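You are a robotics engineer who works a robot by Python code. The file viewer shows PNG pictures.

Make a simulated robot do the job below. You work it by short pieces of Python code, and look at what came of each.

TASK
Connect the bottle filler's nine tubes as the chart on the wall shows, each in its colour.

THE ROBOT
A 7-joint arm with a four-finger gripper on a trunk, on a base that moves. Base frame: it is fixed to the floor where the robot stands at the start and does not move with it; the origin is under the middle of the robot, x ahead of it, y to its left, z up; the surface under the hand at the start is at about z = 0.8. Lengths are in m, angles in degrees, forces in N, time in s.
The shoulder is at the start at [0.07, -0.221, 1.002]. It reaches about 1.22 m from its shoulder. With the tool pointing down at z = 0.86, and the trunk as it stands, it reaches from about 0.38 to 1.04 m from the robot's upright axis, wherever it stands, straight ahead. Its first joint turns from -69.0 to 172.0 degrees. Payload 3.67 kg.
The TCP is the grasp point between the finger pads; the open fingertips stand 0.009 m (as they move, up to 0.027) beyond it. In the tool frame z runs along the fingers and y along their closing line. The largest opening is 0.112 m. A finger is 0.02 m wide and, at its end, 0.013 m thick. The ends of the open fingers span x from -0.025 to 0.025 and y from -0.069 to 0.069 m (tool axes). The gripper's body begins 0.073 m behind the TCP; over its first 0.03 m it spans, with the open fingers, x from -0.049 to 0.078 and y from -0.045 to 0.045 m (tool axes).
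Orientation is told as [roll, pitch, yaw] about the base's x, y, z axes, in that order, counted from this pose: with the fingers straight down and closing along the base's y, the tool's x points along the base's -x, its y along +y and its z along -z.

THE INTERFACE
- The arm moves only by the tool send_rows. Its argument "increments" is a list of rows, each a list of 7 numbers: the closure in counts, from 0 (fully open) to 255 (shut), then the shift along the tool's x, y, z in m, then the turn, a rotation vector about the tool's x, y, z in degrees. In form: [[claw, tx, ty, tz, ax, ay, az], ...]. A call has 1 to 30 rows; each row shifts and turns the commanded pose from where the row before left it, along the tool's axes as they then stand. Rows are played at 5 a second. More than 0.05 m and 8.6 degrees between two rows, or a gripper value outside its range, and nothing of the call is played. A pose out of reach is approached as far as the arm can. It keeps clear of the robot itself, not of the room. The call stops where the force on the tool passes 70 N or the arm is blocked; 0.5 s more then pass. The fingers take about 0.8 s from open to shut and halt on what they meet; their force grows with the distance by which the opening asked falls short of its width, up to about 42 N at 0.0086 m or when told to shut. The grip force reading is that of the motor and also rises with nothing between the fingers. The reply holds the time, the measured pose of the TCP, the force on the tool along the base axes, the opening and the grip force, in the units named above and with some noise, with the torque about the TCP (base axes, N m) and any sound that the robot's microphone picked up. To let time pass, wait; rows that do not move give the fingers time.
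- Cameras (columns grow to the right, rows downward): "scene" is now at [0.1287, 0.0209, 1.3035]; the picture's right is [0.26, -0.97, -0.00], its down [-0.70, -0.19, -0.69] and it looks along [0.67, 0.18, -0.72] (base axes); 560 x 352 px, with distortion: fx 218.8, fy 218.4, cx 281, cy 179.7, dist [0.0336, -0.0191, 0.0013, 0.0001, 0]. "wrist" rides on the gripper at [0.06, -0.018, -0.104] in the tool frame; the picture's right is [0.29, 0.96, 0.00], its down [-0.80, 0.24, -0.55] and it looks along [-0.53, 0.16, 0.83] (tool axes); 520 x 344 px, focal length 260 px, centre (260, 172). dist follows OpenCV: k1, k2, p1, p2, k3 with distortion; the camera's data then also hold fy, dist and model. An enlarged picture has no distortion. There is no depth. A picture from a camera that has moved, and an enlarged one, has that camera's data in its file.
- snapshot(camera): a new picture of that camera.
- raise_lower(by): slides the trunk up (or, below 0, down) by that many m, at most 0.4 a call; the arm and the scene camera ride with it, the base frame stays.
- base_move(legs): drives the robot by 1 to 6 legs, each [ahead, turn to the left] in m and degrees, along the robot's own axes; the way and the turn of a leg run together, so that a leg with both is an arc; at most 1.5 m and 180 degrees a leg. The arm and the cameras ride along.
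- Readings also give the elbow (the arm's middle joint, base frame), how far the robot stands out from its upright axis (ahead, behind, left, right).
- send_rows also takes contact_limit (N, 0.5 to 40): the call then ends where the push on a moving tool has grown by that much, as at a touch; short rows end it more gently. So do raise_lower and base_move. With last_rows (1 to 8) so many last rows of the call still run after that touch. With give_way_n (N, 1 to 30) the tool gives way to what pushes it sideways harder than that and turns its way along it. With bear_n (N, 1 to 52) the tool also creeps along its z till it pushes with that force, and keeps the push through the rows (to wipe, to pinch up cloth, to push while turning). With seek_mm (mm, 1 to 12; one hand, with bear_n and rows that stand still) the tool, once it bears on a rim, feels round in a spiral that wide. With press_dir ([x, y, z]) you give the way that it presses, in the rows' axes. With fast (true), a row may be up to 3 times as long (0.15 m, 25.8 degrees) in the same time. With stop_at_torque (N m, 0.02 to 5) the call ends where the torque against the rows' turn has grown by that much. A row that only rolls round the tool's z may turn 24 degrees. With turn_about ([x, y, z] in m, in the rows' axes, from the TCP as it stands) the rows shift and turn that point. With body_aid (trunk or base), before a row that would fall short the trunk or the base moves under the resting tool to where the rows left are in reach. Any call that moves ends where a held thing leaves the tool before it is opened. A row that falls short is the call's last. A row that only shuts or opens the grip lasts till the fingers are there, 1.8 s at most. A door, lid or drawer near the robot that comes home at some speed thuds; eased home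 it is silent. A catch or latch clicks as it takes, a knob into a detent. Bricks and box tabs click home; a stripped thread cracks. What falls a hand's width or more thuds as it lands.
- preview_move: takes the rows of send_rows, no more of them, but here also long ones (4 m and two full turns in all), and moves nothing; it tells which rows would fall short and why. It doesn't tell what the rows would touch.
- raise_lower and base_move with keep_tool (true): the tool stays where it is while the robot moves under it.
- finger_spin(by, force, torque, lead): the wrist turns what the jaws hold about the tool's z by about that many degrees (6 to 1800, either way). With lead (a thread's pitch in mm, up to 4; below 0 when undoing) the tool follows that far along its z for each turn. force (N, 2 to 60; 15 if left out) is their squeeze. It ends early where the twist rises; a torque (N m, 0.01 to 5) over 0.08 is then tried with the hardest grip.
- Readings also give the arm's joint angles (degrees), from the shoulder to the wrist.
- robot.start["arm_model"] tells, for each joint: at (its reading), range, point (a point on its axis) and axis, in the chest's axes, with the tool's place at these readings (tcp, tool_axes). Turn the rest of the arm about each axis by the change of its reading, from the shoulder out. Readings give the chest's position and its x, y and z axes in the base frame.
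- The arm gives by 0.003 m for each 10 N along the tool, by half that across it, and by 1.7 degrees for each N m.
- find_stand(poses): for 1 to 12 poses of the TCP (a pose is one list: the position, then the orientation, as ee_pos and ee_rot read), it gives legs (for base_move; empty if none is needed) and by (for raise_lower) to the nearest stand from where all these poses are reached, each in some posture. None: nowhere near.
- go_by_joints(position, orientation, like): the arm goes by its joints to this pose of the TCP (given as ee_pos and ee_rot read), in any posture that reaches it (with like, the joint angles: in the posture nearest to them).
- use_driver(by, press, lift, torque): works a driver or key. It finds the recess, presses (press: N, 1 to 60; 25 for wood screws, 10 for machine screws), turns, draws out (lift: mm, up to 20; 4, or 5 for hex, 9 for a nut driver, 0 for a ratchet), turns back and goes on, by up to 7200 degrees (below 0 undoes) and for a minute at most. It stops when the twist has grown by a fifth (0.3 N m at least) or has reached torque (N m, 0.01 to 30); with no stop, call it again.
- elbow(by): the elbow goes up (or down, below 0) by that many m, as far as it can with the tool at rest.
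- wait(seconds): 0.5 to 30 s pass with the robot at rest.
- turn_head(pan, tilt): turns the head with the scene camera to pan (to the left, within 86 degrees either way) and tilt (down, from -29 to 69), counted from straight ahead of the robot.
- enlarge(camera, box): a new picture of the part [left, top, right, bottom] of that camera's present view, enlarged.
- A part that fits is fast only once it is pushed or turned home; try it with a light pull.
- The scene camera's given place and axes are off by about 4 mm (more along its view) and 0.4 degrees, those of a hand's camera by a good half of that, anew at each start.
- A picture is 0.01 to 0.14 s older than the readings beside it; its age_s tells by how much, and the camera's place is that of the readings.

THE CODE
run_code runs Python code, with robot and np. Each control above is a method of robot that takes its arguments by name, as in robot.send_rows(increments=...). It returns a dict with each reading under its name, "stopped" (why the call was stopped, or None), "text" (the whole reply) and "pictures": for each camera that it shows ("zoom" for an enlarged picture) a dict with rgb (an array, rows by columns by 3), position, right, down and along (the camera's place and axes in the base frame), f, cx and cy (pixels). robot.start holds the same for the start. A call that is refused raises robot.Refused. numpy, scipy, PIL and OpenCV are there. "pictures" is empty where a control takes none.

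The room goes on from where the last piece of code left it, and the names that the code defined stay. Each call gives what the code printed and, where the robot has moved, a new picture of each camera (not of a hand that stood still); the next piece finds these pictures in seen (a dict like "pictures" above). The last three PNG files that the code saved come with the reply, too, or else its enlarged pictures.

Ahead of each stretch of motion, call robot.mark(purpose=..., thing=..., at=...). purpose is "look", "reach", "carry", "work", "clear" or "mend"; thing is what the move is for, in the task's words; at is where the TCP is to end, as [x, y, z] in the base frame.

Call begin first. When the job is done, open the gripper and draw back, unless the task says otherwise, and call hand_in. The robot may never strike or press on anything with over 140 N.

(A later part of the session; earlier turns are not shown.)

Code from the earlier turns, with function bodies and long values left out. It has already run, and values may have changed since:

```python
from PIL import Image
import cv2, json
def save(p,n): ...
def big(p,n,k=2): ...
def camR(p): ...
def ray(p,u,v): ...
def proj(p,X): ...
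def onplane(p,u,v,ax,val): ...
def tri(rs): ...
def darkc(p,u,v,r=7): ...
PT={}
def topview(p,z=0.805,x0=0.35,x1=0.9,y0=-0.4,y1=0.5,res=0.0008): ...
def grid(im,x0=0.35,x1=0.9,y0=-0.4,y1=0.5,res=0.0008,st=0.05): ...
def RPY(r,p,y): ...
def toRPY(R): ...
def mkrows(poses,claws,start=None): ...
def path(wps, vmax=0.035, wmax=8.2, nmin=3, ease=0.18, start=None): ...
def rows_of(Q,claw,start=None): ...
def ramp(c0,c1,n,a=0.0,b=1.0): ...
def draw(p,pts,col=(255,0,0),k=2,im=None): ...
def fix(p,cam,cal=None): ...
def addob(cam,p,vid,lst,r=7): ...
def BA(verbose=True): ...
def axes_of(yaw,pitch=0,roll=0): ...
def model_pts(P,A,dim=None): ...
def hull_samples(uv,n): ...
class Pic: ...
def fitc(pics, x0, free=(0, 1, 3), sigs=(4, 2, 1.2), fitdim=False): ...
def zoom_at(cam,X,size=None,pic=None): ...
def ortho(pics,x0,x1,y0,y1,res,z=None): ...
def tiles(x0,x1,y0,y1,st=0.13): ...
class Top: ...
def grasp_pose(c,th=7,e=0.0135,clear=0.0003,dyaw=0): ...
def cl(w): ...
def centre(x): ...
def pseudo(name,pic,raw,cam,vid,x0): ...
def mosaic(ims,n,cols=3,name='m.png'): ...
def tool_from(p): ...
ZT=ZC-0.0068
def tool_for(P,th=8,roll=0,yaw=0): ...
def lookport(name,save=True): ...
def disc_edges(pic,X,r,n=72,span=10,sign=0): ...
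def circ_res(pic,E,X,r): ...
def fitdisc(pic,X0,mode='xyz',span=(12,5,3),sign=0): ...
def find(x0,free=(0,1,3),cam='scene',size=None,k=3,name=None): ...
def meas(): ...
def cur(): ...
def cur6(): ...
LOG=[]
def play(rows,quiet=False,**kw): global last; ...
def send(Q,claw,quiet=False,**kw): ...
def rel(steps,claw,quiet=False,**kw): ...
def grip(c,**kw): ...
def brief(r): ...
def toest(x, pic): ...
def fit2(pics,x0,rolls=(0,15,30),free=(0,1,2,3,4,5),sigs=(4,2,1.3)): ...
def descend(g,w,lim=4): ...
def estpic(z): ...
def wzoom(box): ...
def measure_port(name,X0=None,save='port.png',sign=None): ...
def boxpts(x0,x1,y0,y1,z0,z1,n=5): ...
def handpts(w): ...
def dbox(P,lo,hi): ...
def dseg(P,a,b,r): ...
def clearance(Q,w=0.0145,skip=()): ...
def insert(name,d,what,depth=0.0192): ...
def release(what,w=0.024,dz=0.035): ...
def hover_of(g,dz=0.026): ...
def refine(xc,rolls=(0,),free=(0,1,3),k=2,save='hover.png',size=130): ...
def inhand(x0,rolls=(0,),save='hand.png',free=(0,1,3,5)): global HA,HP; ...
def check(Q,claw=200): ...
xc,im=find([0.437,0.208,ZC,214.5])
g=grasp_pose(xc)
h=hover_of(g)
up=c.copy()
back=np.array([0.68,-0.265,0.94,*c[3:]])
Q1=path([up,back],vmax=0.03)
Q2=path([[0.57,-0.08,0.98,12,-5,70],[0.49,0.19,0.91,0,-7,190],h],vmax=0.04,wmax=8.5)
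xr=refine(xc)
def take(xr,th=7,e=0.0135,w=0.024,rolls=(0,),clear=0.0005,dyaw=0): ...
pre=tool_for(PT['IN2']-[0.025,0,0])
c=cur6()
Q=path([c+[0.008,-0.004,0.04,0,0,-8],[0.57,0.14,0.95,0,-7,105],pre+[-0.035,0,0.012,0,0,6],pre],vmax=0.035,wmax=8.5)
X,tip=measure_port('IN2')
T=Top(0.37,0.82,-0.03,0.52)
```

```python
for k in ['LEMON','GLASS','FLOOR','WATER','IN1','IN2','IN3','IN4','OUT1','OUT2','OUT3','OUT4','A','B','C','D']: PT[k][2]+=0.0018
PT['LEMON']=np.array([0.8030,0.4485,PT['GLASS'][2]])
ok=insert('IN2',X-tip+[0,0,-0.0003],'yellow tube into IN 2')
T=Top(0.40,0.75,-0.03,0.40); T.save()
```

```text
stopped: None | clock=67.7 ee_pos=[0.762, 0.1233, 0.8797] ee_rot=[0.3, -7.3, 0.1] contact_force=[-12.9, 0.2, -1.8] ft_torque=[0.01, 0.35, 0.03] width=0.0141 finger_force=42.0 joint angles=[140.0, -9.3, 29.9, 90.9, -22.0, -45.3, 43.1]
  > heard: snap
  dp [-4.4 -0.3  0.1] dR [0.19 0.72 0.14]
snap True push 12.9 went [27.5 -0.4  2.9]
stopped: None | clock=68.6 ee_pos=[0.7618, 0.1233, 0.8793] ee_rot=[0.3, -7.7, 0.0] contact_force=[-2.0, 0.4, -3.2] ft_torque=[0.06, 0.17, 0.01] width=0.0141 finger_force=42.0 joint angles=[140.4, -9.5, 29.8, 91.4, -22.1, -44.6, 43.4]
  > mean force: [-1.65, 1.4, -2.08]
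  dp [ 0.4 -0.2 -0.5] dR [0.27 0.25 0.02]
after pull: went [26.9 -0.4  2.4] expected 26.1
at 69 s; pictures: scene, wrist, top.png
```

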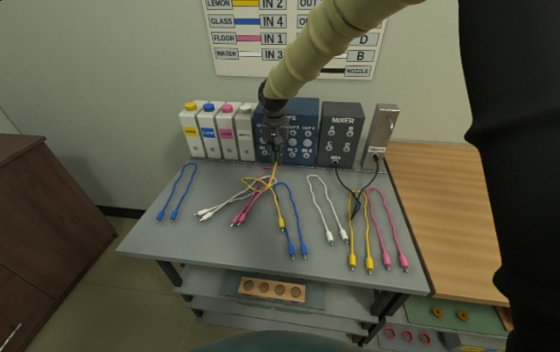

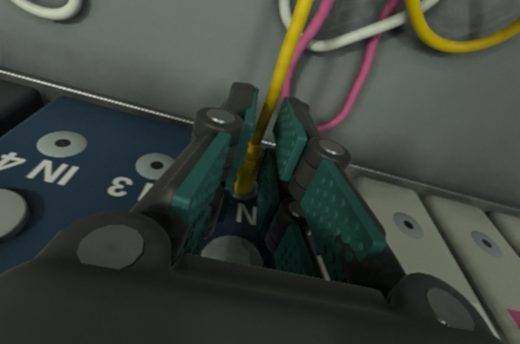

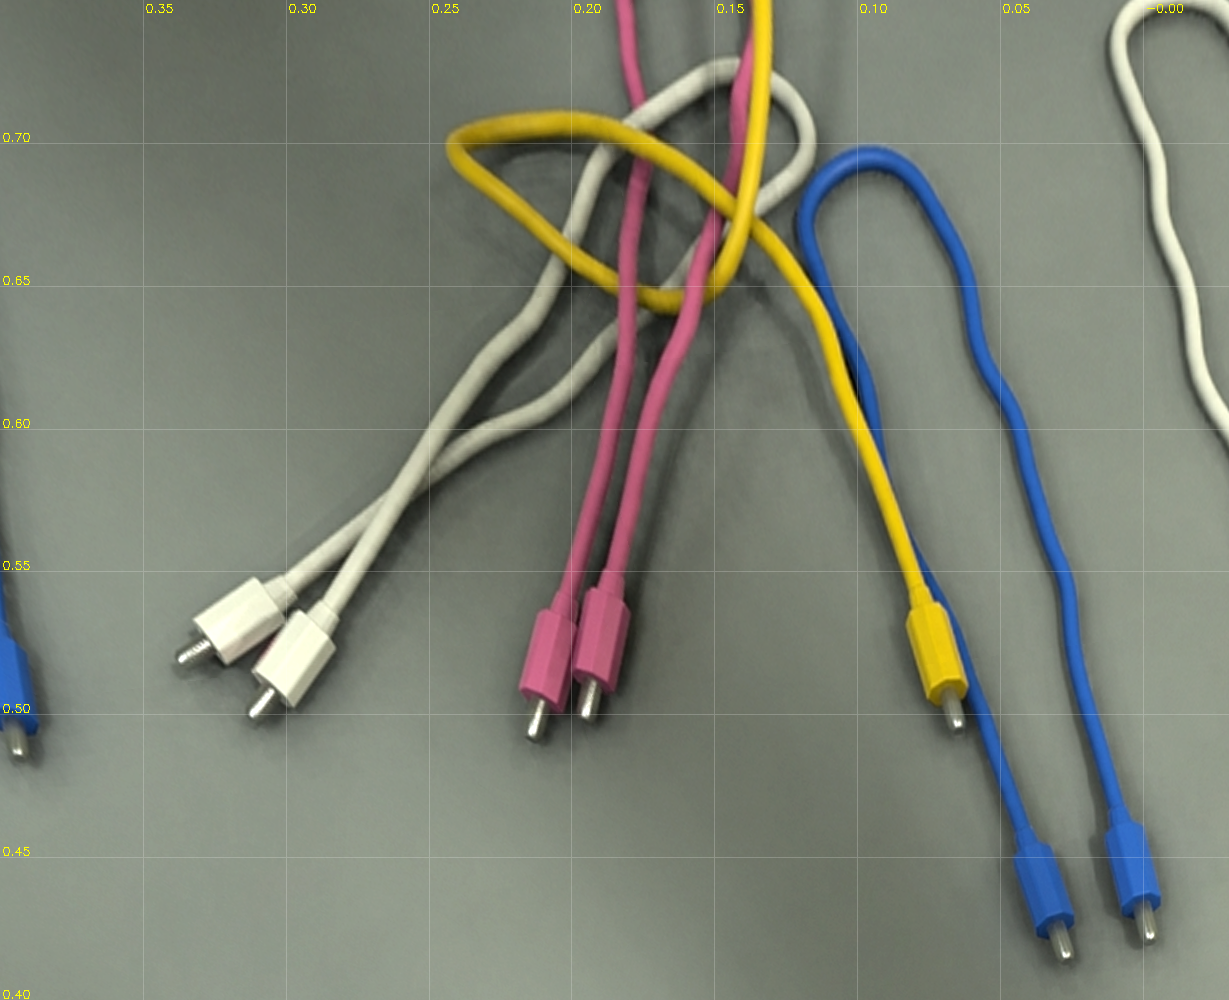

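```python
rel([[-0.002,0,0],[0,0,0],[0,0,0]],255)
zs1=zoom_at('scene',[0.70,0.17,0.82],size=94); big(zs1,'f1.png',2.5)
zw1=wzoom([250,0,520,179]); big(np.clip(zw1['rgb']*1.4,0,255),'f2.png',2.5)
```

```text
stopped: None | clock=69.3 ee_pos=[0.7611, 0.1232, 0.8783] ee_rot=[0.4, -8.1, 0.0] contact_force=[7.2, 1.5, -3.7] ft_torque=[0.12, -0.01, 0.06] width=0.0141 finger_force=40.9 joint angles=[140.6, -9.5, 29.7, 91.8, -22.2, -44.0, 43.5]
  > mean force: [6.66, 2.03, -3.26]
  dp [ 1.5 -0.3 -0.9] dR [ 0.36 -0.12  0.07]
at 69 s; pictures: scene, wrist, f1.png, f2.png
```

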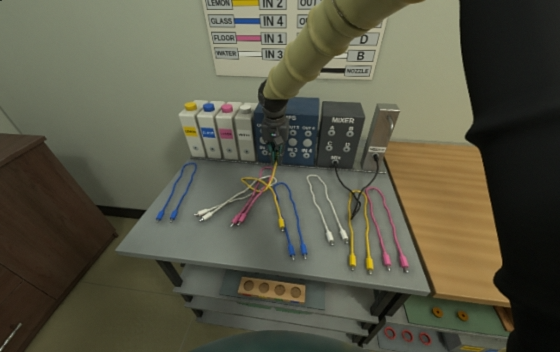

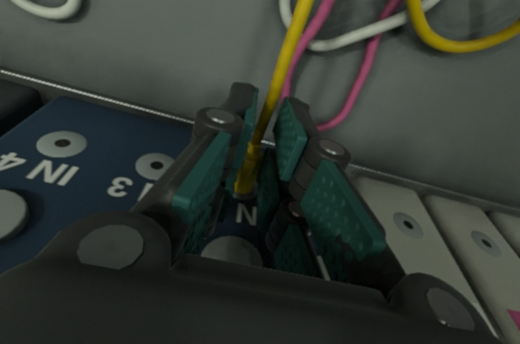

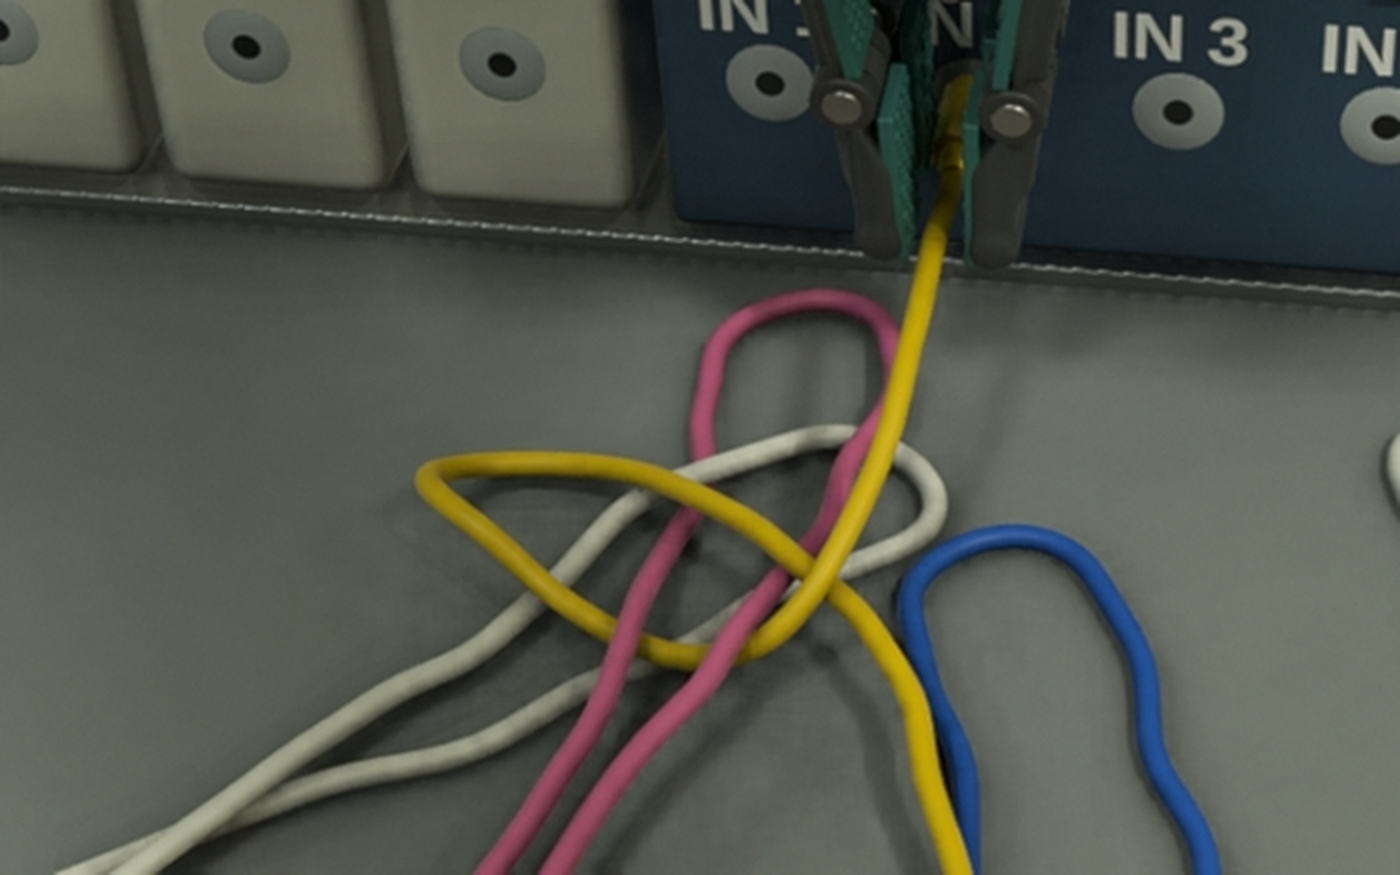

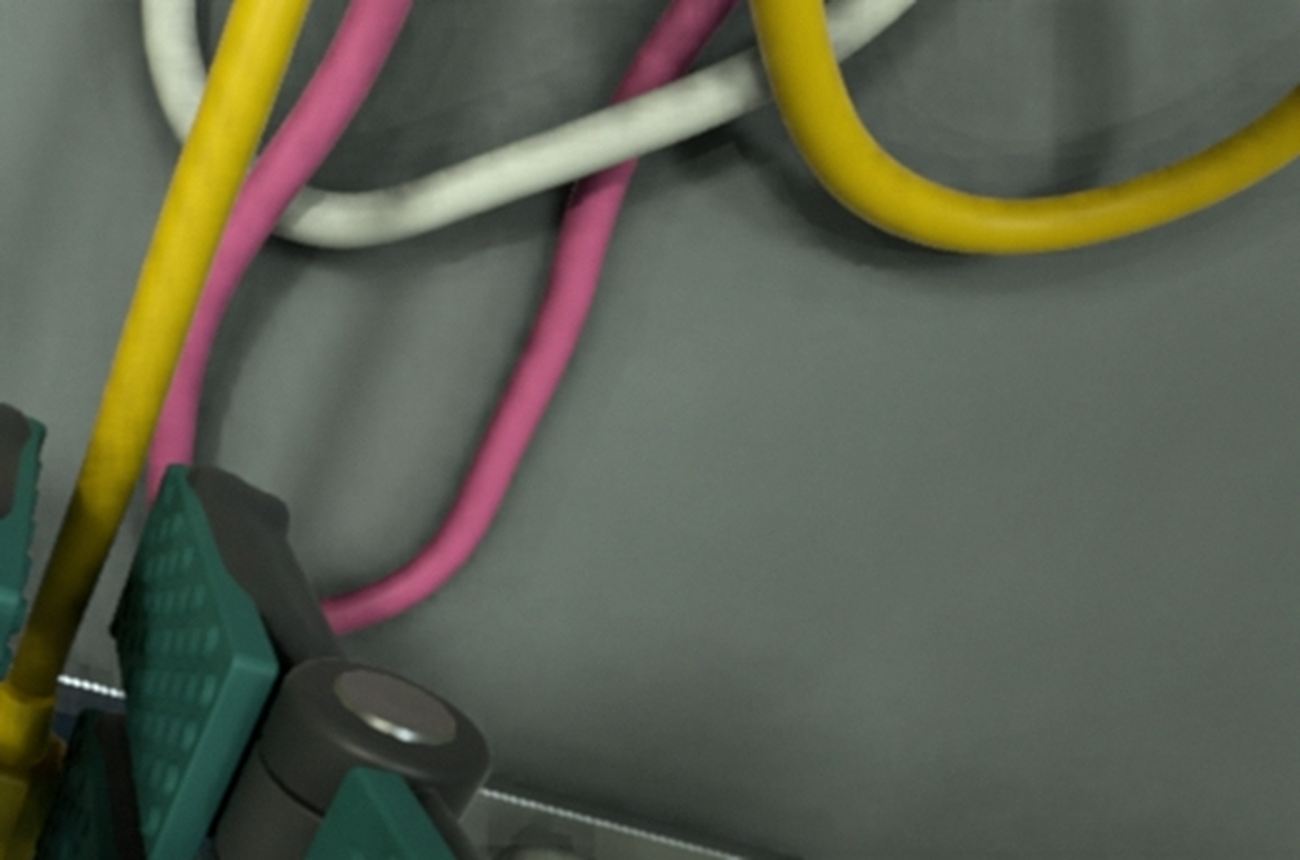

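```python
PW,PS=Pic(zw1,'w'),Pic(zs1,'s')
def curve3d(PA,ptsA,PB,ptsB):
    # for each point in A the nearest passage to the polyline in B
    B=np.array(ptsB,float); t=np.linspace(0,len(B)-1,400); Bs=np.stack([np.interp(t,range(len(B)),B[:,i]) for i in (0,1)],1)
    out=[]
    for u,v in ptsA:
        o,d=ray(PA.p,u,v); s=np.linspace((0.99-o[2])/d[2] if o[2]>0.99 else 0.03,(0.795-o[2])/d[2],500); X=o+s[:,None]*d; uv=PB.proj(X)
        D=np.linalg.norm(uv[:,None]-Bs[None],axis=2).min(1); k=D.argmin(); out.append(X[k]); print((round(u),round(v)),X[k],round(D[k],1))
    return np.array(out)
A=np.array([(603,190),(565,310),(520,410),(480,500),(430,575),(350,615)])/2.5
B=np.array([(690,520),(705,450),(703,410),(712,360),(735,322),(780,303),(830,298)])/2.5
pl=curve3d(PW,A,PS,B)
for u,v in A: print(onplane(PW.p,u,v,2,ZT+0.0027))
print('yellow top'); curve3d(PW,np.array([(790,20),(830,140),(920,210),(1020,228),(1150,200),(1280,130)])/2.5,PS,np.array([(830,590),(760,530),(690,490),(600,467),(500,462),(440,466),(426,482),(450,510),(540,585)])/2.5)
print('white'); curve3d(PW,np.array([(760,75),(620,135),(480,190),(350,222)])/2.5,PS,np.array([(560,575),(620,505),(700,473),(780,445),(840,435),(900,455)])/2.5)
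```

```text
(241, 76) [0.7086 0.1739 0.8103] 0.1
(226, 124) [0.7221 0.1773 0.8101] 0.1
(208, 164) [0.7353 0.1788 0.8098] 0.1
(192, 200) [0.7501 0.1824 0.805 ] 2.0
(172, 230) [0.7678 0.186  0.795 ] 3.5
(140, 246) [0.7757 0.1752 0.8002] 0.1
[0.7097 0.1772 0.8025]
[0.7238 0.1806 0.8025]
[0.7375 0.1821 0.8025]
[0.7511 0.1836 0.8025]
[0.7644 0.1826 0.8025]
[0.7745 0.1742 0.8025]
yellow top
(316, 8) [0.6879 0.1801 0.8173] 0.4
(332, 56) [0.6964 0.1943 0.8123] 0.2
(368, 84) [0.6998 0.2109 0.8093] 0.3
(408, 91) [0.6979 0.2229 0.81  ] 0.0
(460, 80) [0.691  0.2314 0.8141] 0.1
(512, 52) [0.6815 0.2314 0.8228] 2.0
white
(304, 30) [0.6934 0.1849 0.808 ] 0.1
(248, 54) [0.7033 0.1736 0.8076] 0.1
(192, 76) [0.7134 0.1614 0.807 ] 0.1
(140, 89) [0.7216 0.1484 0.8057] 0.1
at 69 s; pictures: none, as the robot has not moved
```

```python
th=10; t=np.radians(th)
R=RPY(0,-th,3); corner=np.array([0.729,0.1815,ZT+0.0003]); gp=np.array([*(corner-R@[0.025,0,0.027]),0,-th,3]); print(gp); clearance(gp,0.018)
h=gp.copy(); h[2]+=0.03
up=release('yellow tube at IN 2',dz=0.028)
robot.mark(purpose='mend',thing='pink tube, caught in the yellow and white ones',at=list(map(float,gp[:3])))
Q=path([up,[0.750,0.165,0.895,0,-9,2],h],vmax=0.025); clearance(Q[1:],0.024)
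send(Q,ramp(cl(0.024),cl(0.018),len(Q),0.5,1))
z=wzoom([130,0,390,172]); PW=Pic(z,'w'); im=cv2.resize(np.clip(z['rgb']*1.4,0,255).astype(np.uint8),None,fx=2,fy=2)
R=RPY(*gp[3:])
for sy in (-1,1):
    for xa,xb in ((-0.025,-0.005),(0.005,0.025)):
        P=np.array([[xa,sy*0.009,0.027],[xb,sy*0.009,0.027],[xb,sy*0.022,0.027],[xa,sy*0.022,0.027]])@R.T+gp[:3]
        cv2.polylines(im,[np.round(PW.proj(P)*2).astype(np.int32)],True,(255,0,0),1,cv2.LINE_AA)
Image.fromarray(im).save('f1.png')
```

```text
[  0.7489   0.1825   0.831    0.     -10.       3.    ]
clear mm {'table': 0, 'bottles': 20, 'pump/mixer': 17, 'knobs': 9, 'IN2': 20}
clear mm {'bottles': 20, 'pump/mixer': 14, 'knobs': 15, 'IN2': 14}
stopped: None | clock=72.3 ee_pos=[0.7489, 0.1821, 0.8616] ee_rot=[0.1, -10.0, 2.7] contact_force=[0.0, -0.1, 0.4] ft_torque=[-0.03, -0.03, 0.0] width=0.0183 finger_force=0.2 joint angles=[140.2, -15.0, 31.1, 89.9, -21.3, -42.1, 44.7]
  dp [-0.1 -0.2  1.5] dR [ 0.08  0.01 -0.29]
at 72 s; pictures: scene, wrist, f1.png
```

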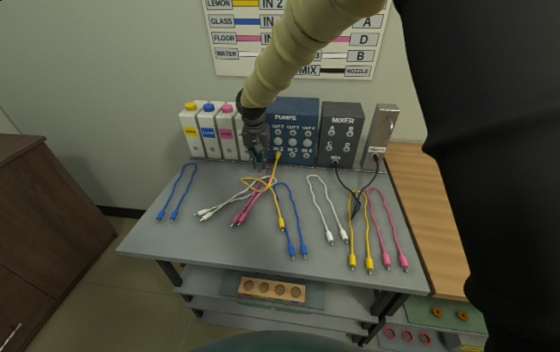

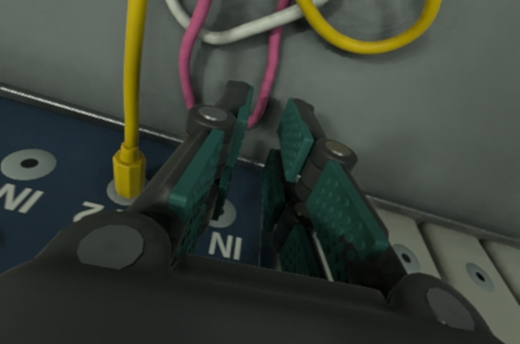

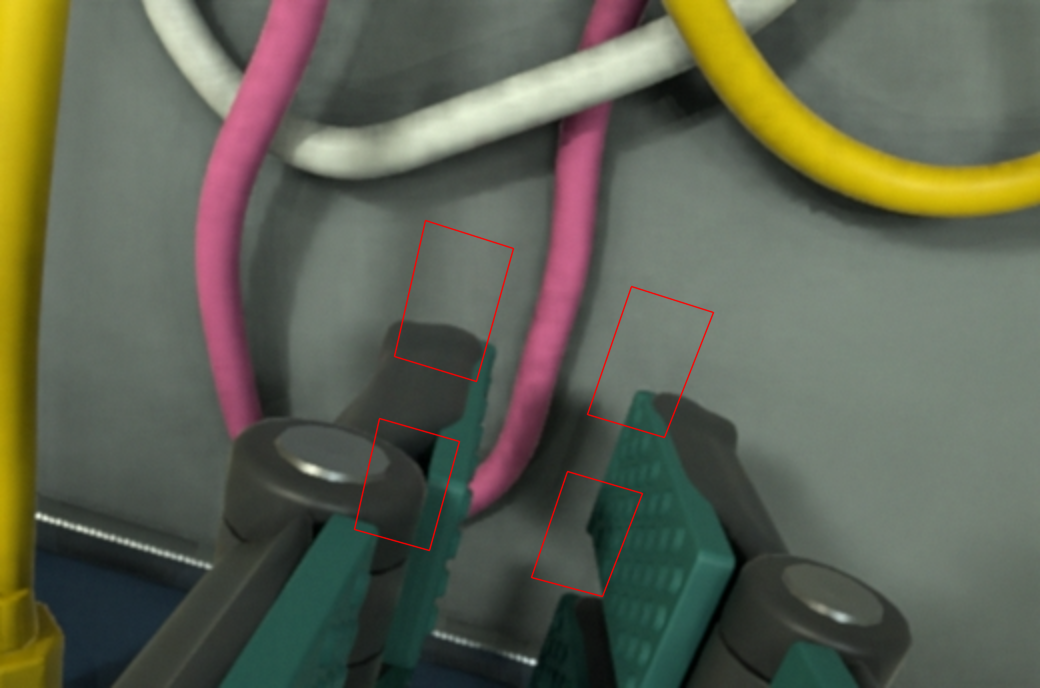

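```python
gp[2]-=0.0004
descend(gp,0.018)
grip(255)
c=cur6()
Q=path([[0.752,0.195,0.88,0,-20,5],[0.735,0.21,1.00,0,-42,8],[0.735,0.215,1.09,0,-50,10]],vmax=0.022); check(Q,255)
```

```text
stopped: stopped in row 7: the force on the tool changed by as much as was asked; the commanded pose now lies on the row's line, as far along as the tool got | clock=74.8 ee_pos=[0.7481, 0.1832, 0.8306] ee_rot=[0.2, -10.0, 2.7] contact_force=[-0.5, 0.9, -0.1] ft_torque=[-0.01, 0.04, 0.01] width=0.0175 finger_force=0.1 joint angles=[138.2, -15.9, 30.3, 90.4, -22.4, -39.5, 45.8]
  dp [-0.8  0.5  0.5] dR [ 0.1   0.01 -0.26]
stopped: None | clock=75.9 ee_pos=[0.7482, 0.1832, 0.8305] ee_rot=[0.1, -9.9, 3.2] contact_force=[-0.5, 0.3, 3.1] ft_torque=[0.02, 0.03, 0.01] width=0.0047 finger_force=41.7 joint angles=[138.1, -15.7, 30.4, 90.4, -22.5, -39.5, 45.3]
  > mean force: [0.1, 0.02, 0.95]
  dp [ 0.4 -0.2 -0.6] dR [0.13 0.08 0.23]
14 rows: every row is in reach
clear mm {'bottles': 19, 'pump/mixer': 16, 'knobs': 9}
at 76 s; pictures: scene, wrist
```

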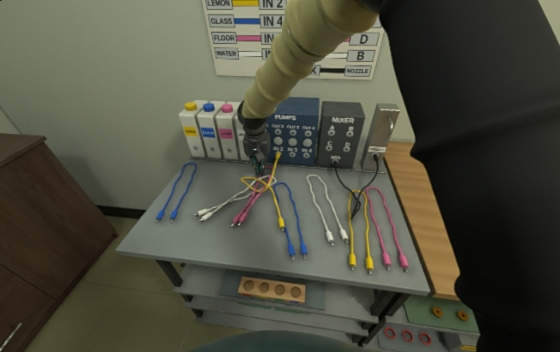

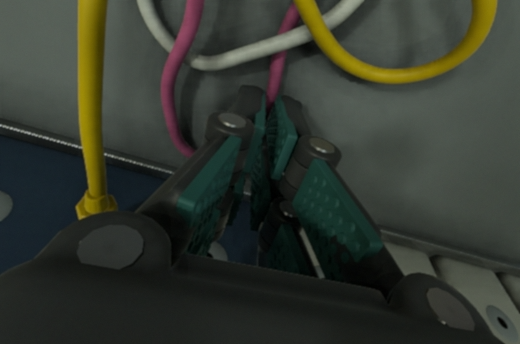

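```python
Q=path([[0.752,0.195,0.88,0,-20,5],[0.737,0.21,1.02,0,-44,8]],vmax=0.018)
send(Q,255)
z=robot.enlarge(camera='scene',box=[150,90,350,250])['pictures']['zoom']; big(z,'f1.png',2.5)
```

```text
stopped: None | clock=78.8 ee_pos=[0.7367, 0.2085, 1.0184] ee_rot=[-0.4, -44.0, 8.1] contact_force=[-0.7, 0.3, -0.1] ft_torque=[0.02, 0.02, -0.01] width=0.0047 finger_force=41.7 joint angles=[153.7, -9.6, 41.6, 103.1, -75.6, -31.9, 90.9]
  dp [-0.7 -1.5 -1.5] dR [-0.21 -0.04 -0.15]
at 79 s; pictures: scene, wrist, f1.png
```

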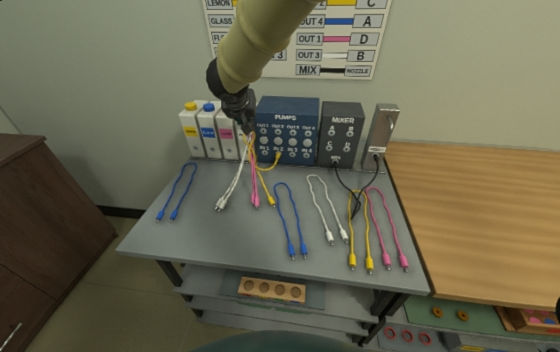

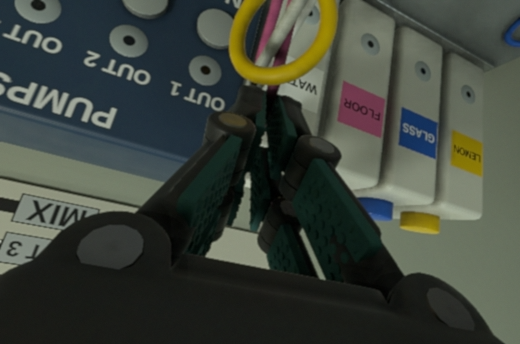

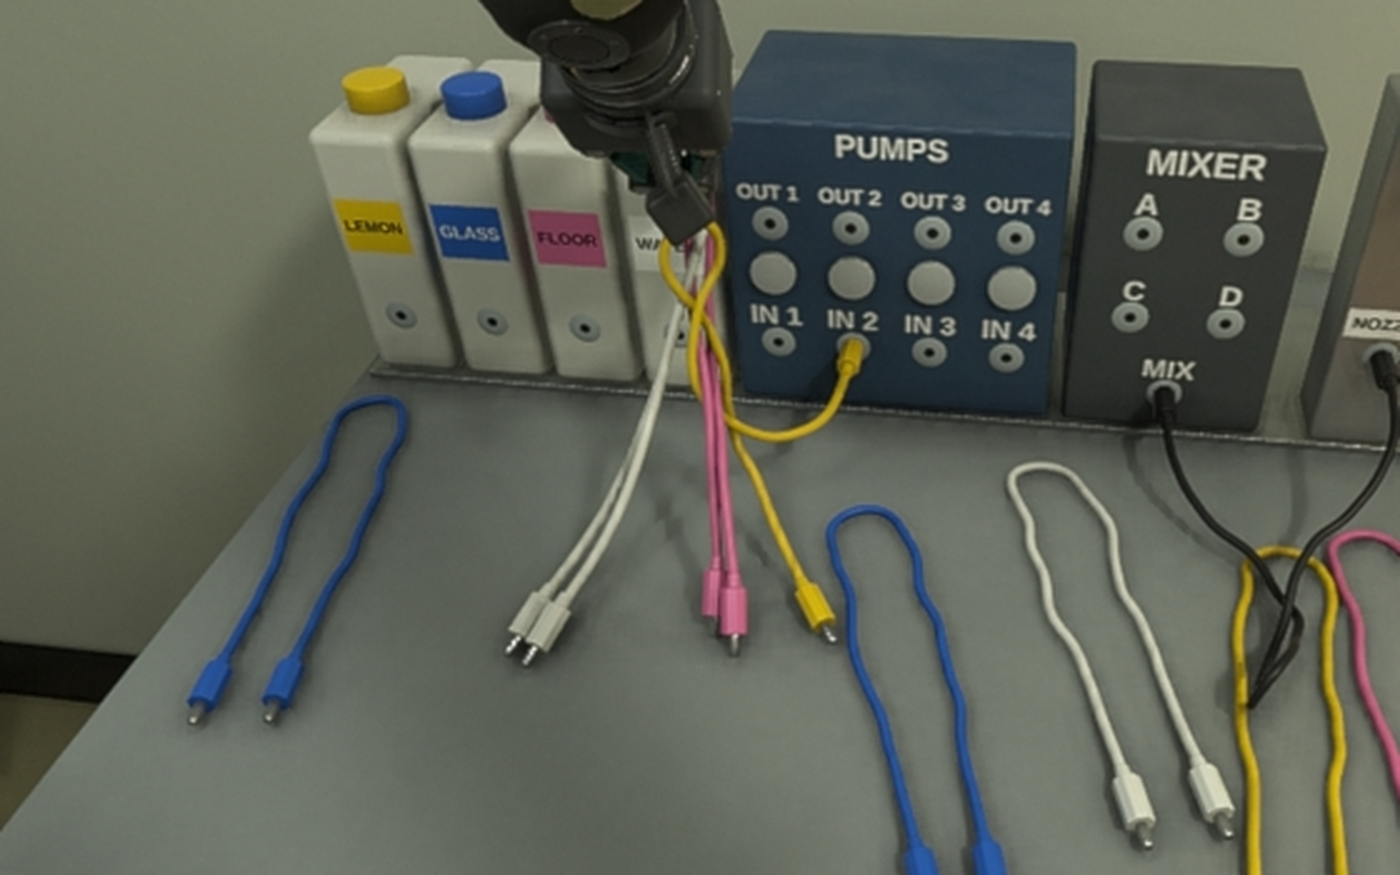

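```python
Q=path([[0.735,0.225,1.085,0,-82,15]],vmax=0.018,wmax=6)
if check(Q,255):
    send(Q,255)
    z=robot.enlarge(camera='scene',box=[150,70,350,230])['pictures']['zoom']; big(z,'f1.png',2.5)
```

```text
8 rows: every row is in reach
clear mm {}
stopped: None | clock=82.6 ee_pos=[0.7353, 0.2245, 1.0847] ee_rot=[0.1, -82.2, 15.0] contact_force=[0.8, 1.2, -1.6] ft_torque=[-0.03, 0.04, 0.01] width=0.0047 finger_force=42.0 joint angles=[150.1, -5.5, 46.7, 113.8, -142.8, -56.2, 141.1]
  dp [ 1.2 -0.1 -0.3] dR [ 0.08 -0.19  0.04]
at 83 s; pictures: scene, wrist, f1.png
```

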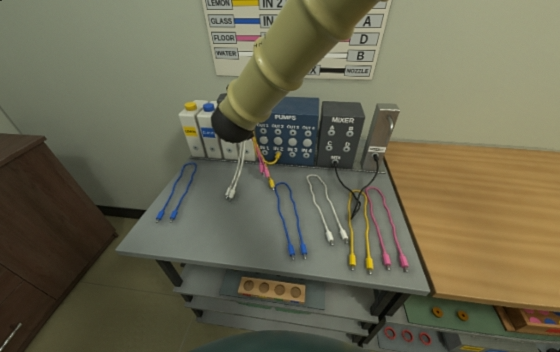

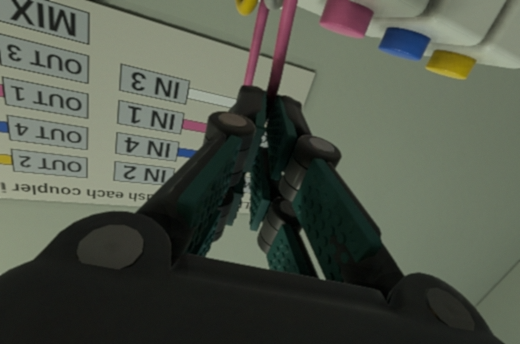

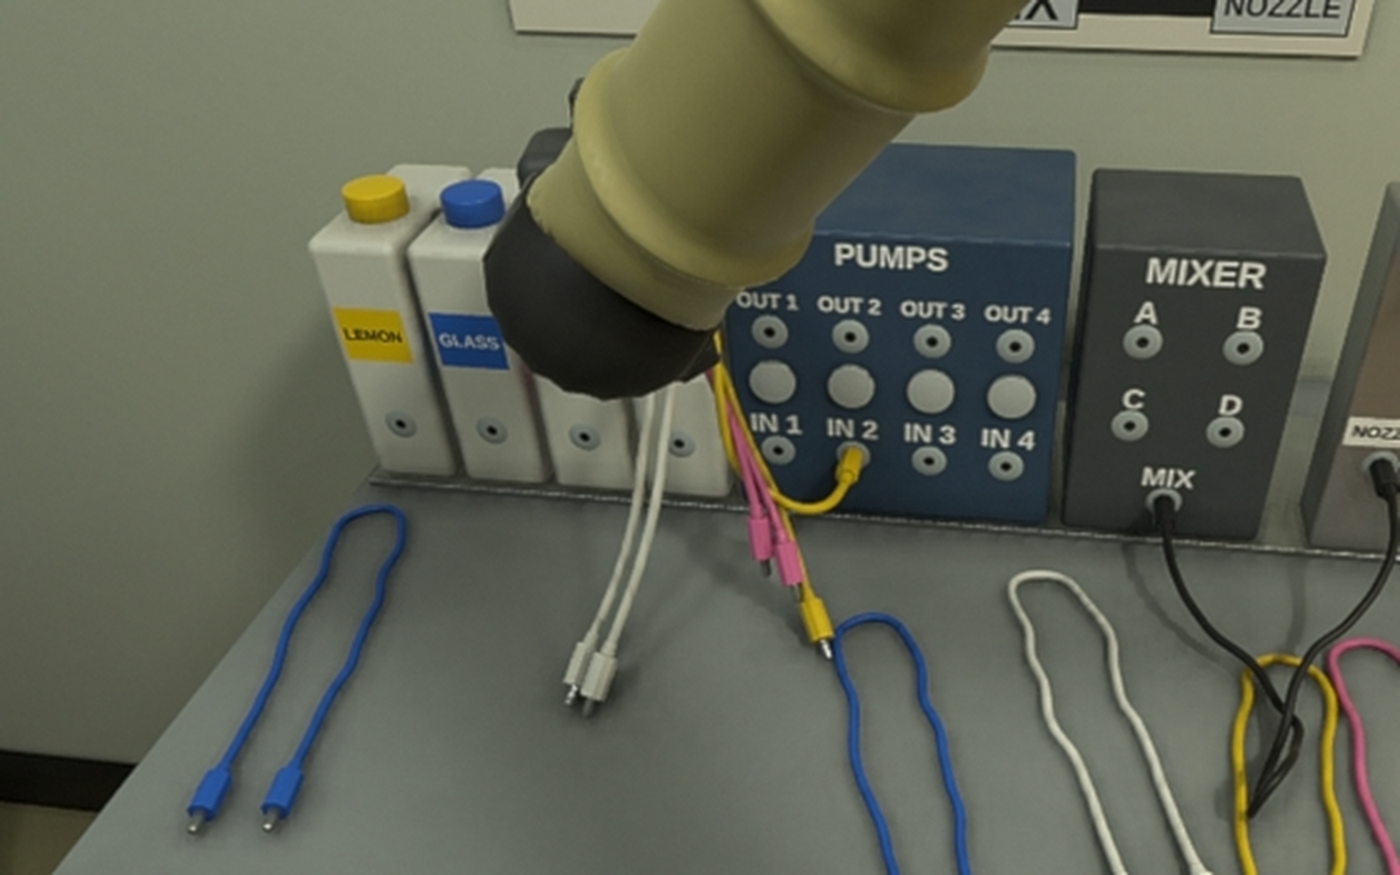

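```python
Q=path([[0.70,0.235,1.25,0,-80,15]],vmax=0.018,wmax=6)
if check(Q,255):
    send(Q,255,contact_limit=5)
    z=robot.enlarge(camera='scene',box=[160,30,350,220])['pictures']['zoom']; big(z,'f1.png',2.5)
```

```text
11 rows: every row is in reach
clear mm {}
stopped: None | clock=90.0 ee_pos=[0.6994, 0.2337, 1.2495] ee_rot=[1.3, -80.3, 13.5] contact_force=[0.5, 0.0, -0.2] ft_torque=[0.0, 0.04, 0.01] width=0.0047 finger_force=41.2 joint angles=[155.7, 4.0, 58.4, 108.4, -123.7, -52.0, 115.9]
  dp [-0.6 -0.8 -0.1] dR [ 0.31 -0.28 -0.12]
at 90 s; pictures: scene, wrist, f1.png
```

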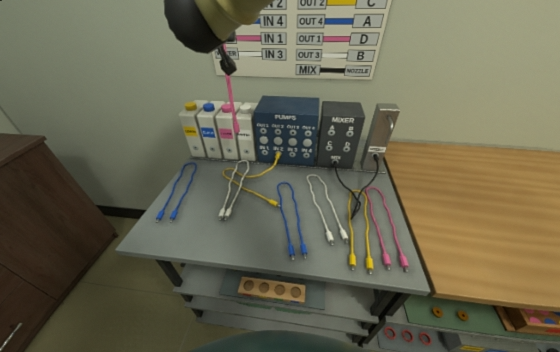

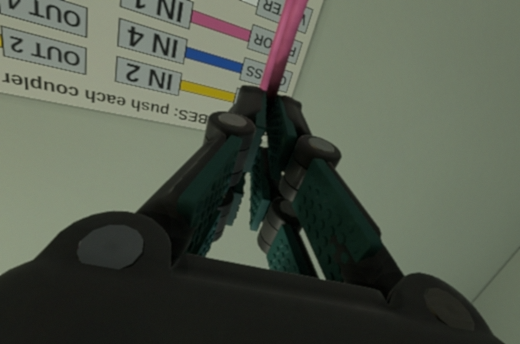

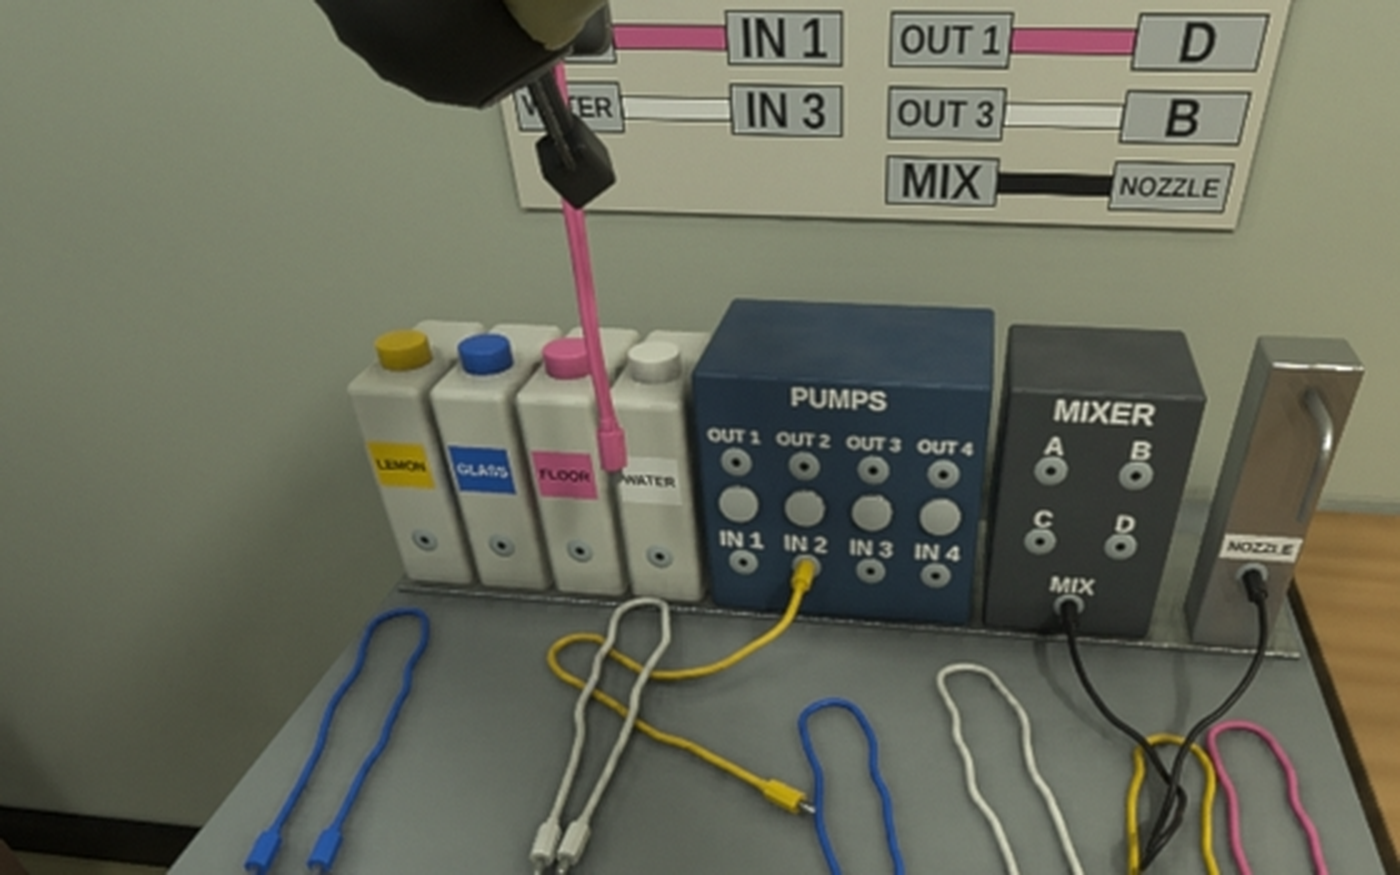

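```python
z1_=robot.enlarge(camera='scene',box=[190,85,285,145])['pictures']['zoom']; big(z1_,'f1.png',2)
z2_=wzoom([180,0,360,150]); big(np.clip(z2_['rgb']*1.4,0,255),'f2.png',2)
T=Top(0.37,0.82,-0.03,0.52); T.save()
print([l for r in LOG[-3:] for l in r[2].split('\n') if 'heard' in l])
```

```text
[]
at 90 s; pictures: f1.png, f2.png, top.png
```

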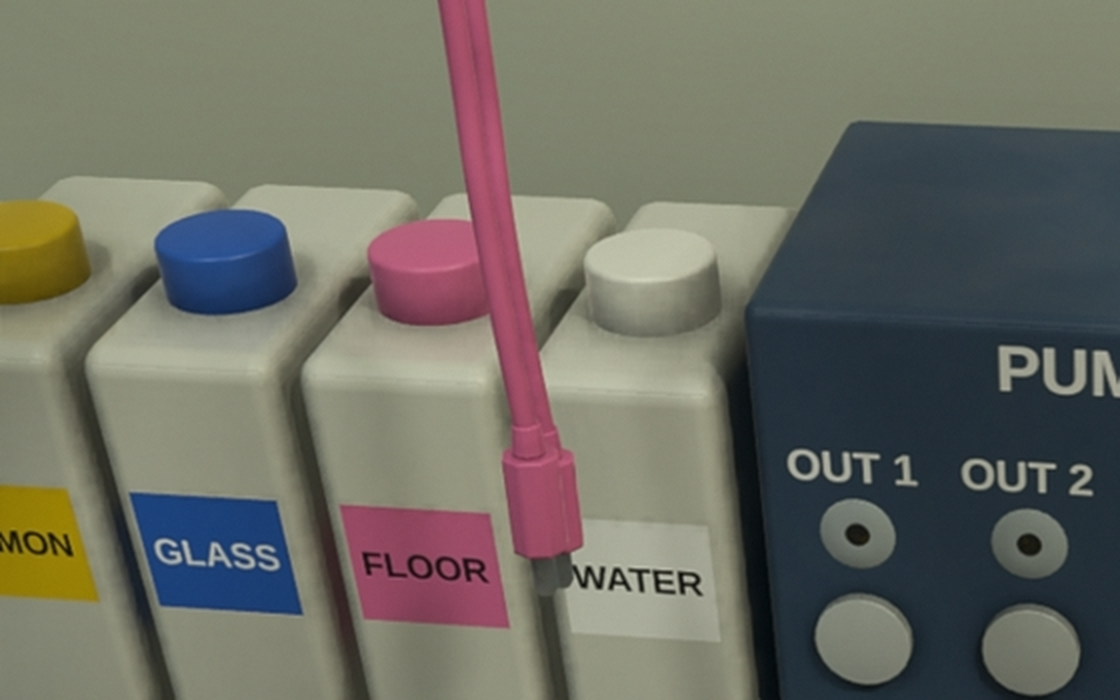

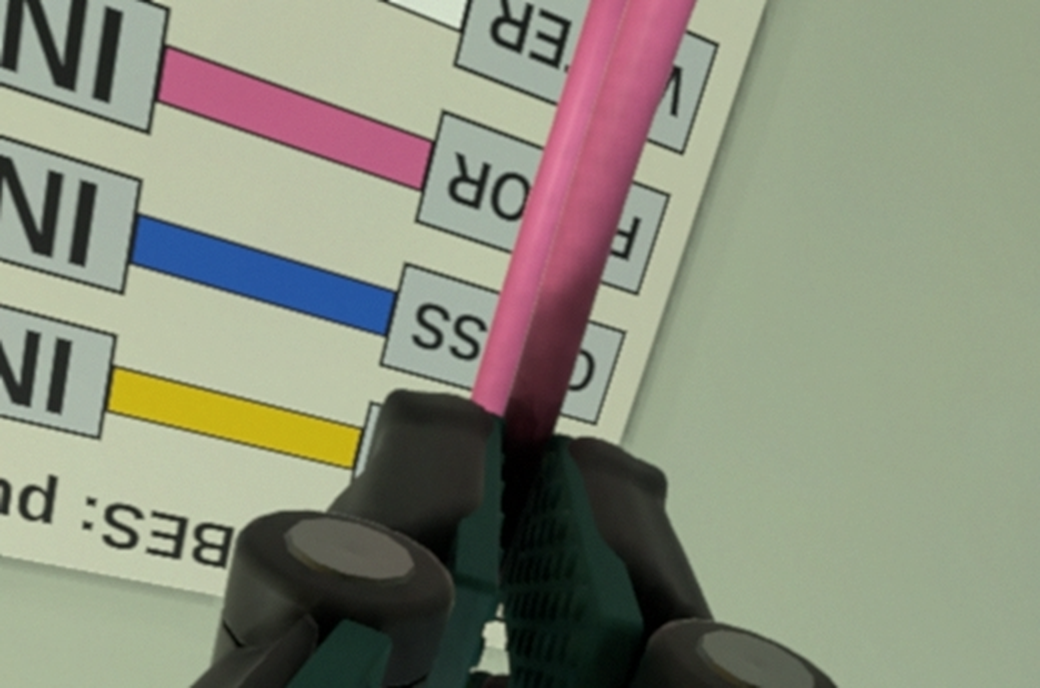

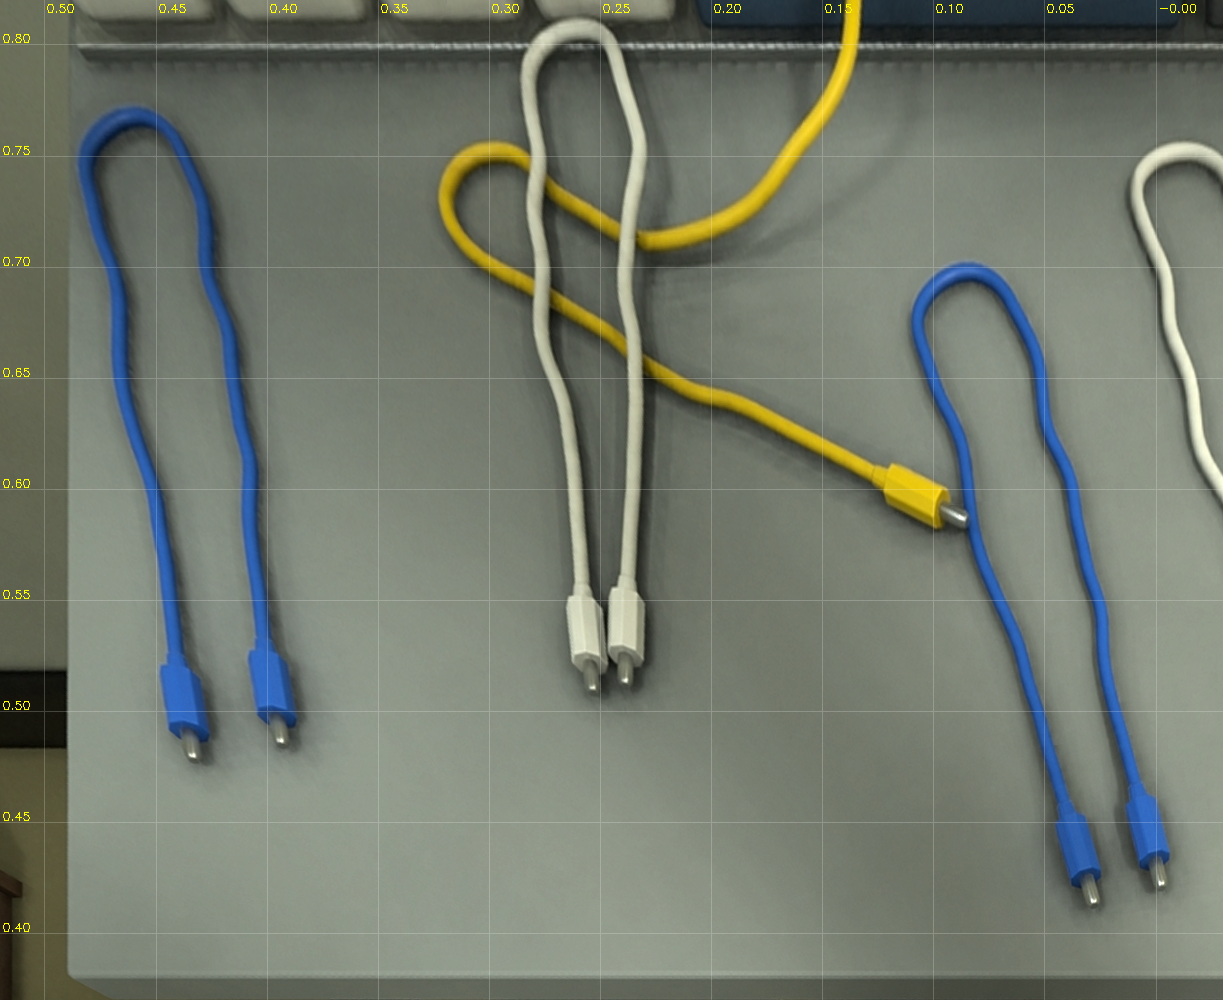

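```python
robot.mark(purpose='mend',thing='pink tube, laid in a free lane',at=[0.68,0.365,0.835])
Q=path([[0.575,0.32,1.11,0,-52,5],[0.585,0.33,1.01,0,-36,3],[0.655,0.335,0.90,0,-17,2]],vmax=0.025,wmax=6)
if check(Q,255):
    send(Q,255)
    z=robot.enlarge(camera='scene',box=[140,130,300,260])['pictures']['zoom']; big(z,'f1.png',2.5)
```

```text
20 rows: every row is in reach
clear mm {}
stopped: None | clock=94.9 ee_pos=[0.6558, 0.3342, 0.9008] ee_rot=[0.2, -17.3, 2.2] contact_force=[-0.1, 0.6, 0.3] ft_torque=[-0.01, -0.02, -0.01] width=0.0047 finger_force=42.0 joint angles=[124.1, -8.3, 67.2, 88.8, -71.1, -65.3, 87.6]
  dp [ 0.3 -0.9  0.9] dR [ 0.2  -0.22  0.23]
at 95 s; pictures: scene, wrist, f1.png
```

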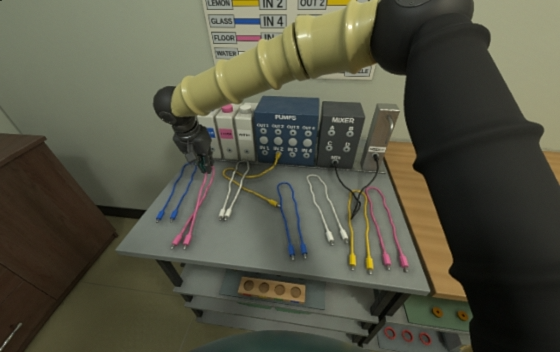

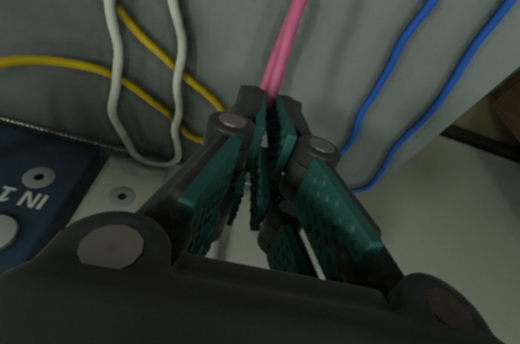

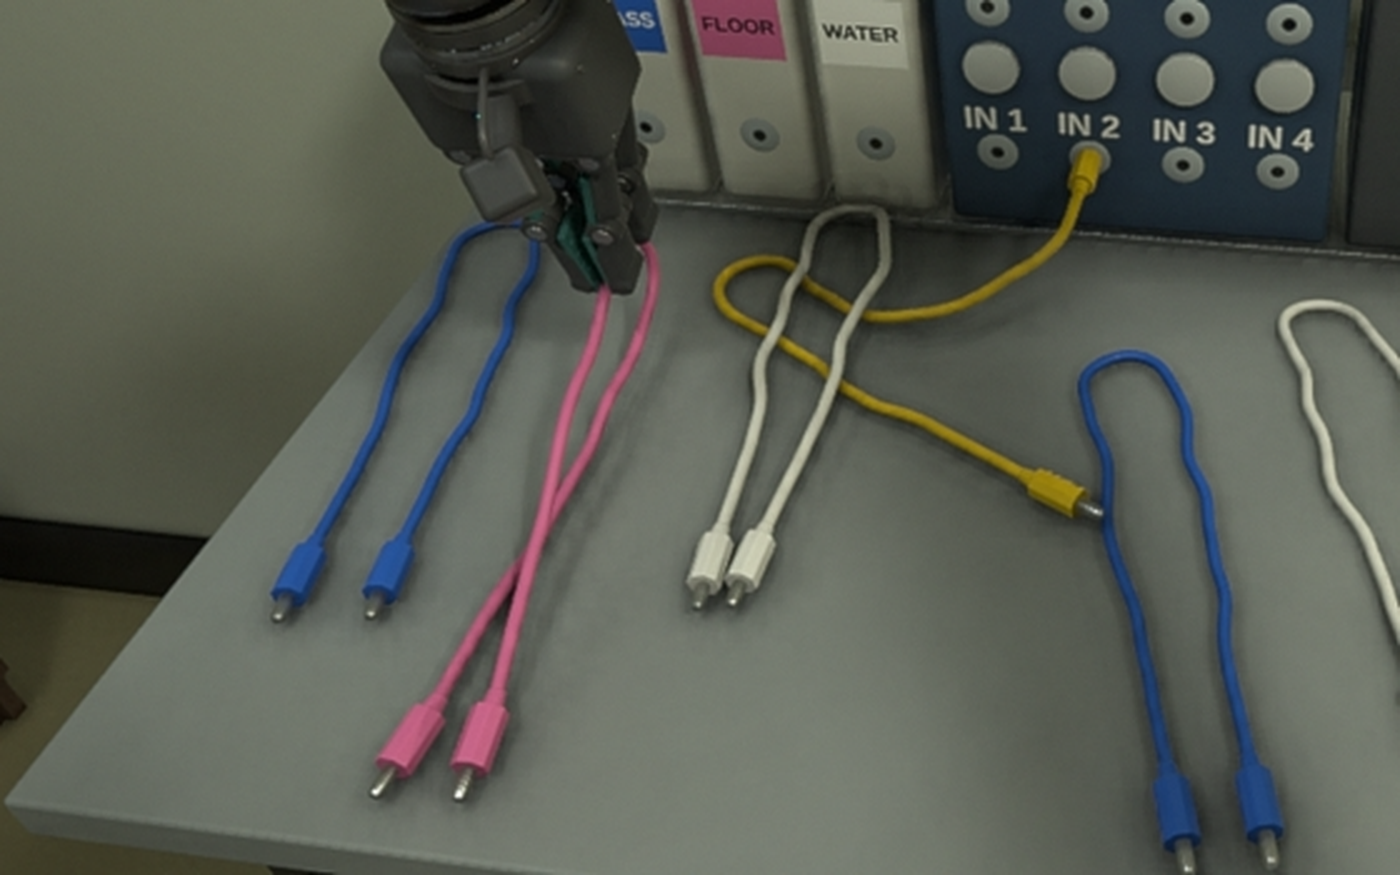

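```python
Q=path([[0.662,0.346,0.868,0,-12,2],[0.663,0.326,0.853,0,-10,2],[0.664,0.312,0.836,0,-9,2]],vmax=0.012,wmax=6)
send(Q,255,contact_limit=6)
grip(cl(0.018),quiet=True)
T=Top(0.37,0.82,0.03,0.52); T.save()
```

```text
stopped: None | clock=98.7 ee_pos=[0.6628, 0.3119, 0.8349] ee_rot=[-0.2, -9.0, 2.3] contact_force=[-0.7, -0.8, 0.4] ft_torque=[-0.01, 0.04, 0.0] width=0.0047 finger_force=41.8 joint angles=[117.8, -6.7, 65.4, 87.7, -68.3, -65.4, 83.3]
  dp [-1.4 -0.5 -0.7] dR [-0.24 -0.01  0.21]
at 99 s; pictures: scene, wrist, top.png
```

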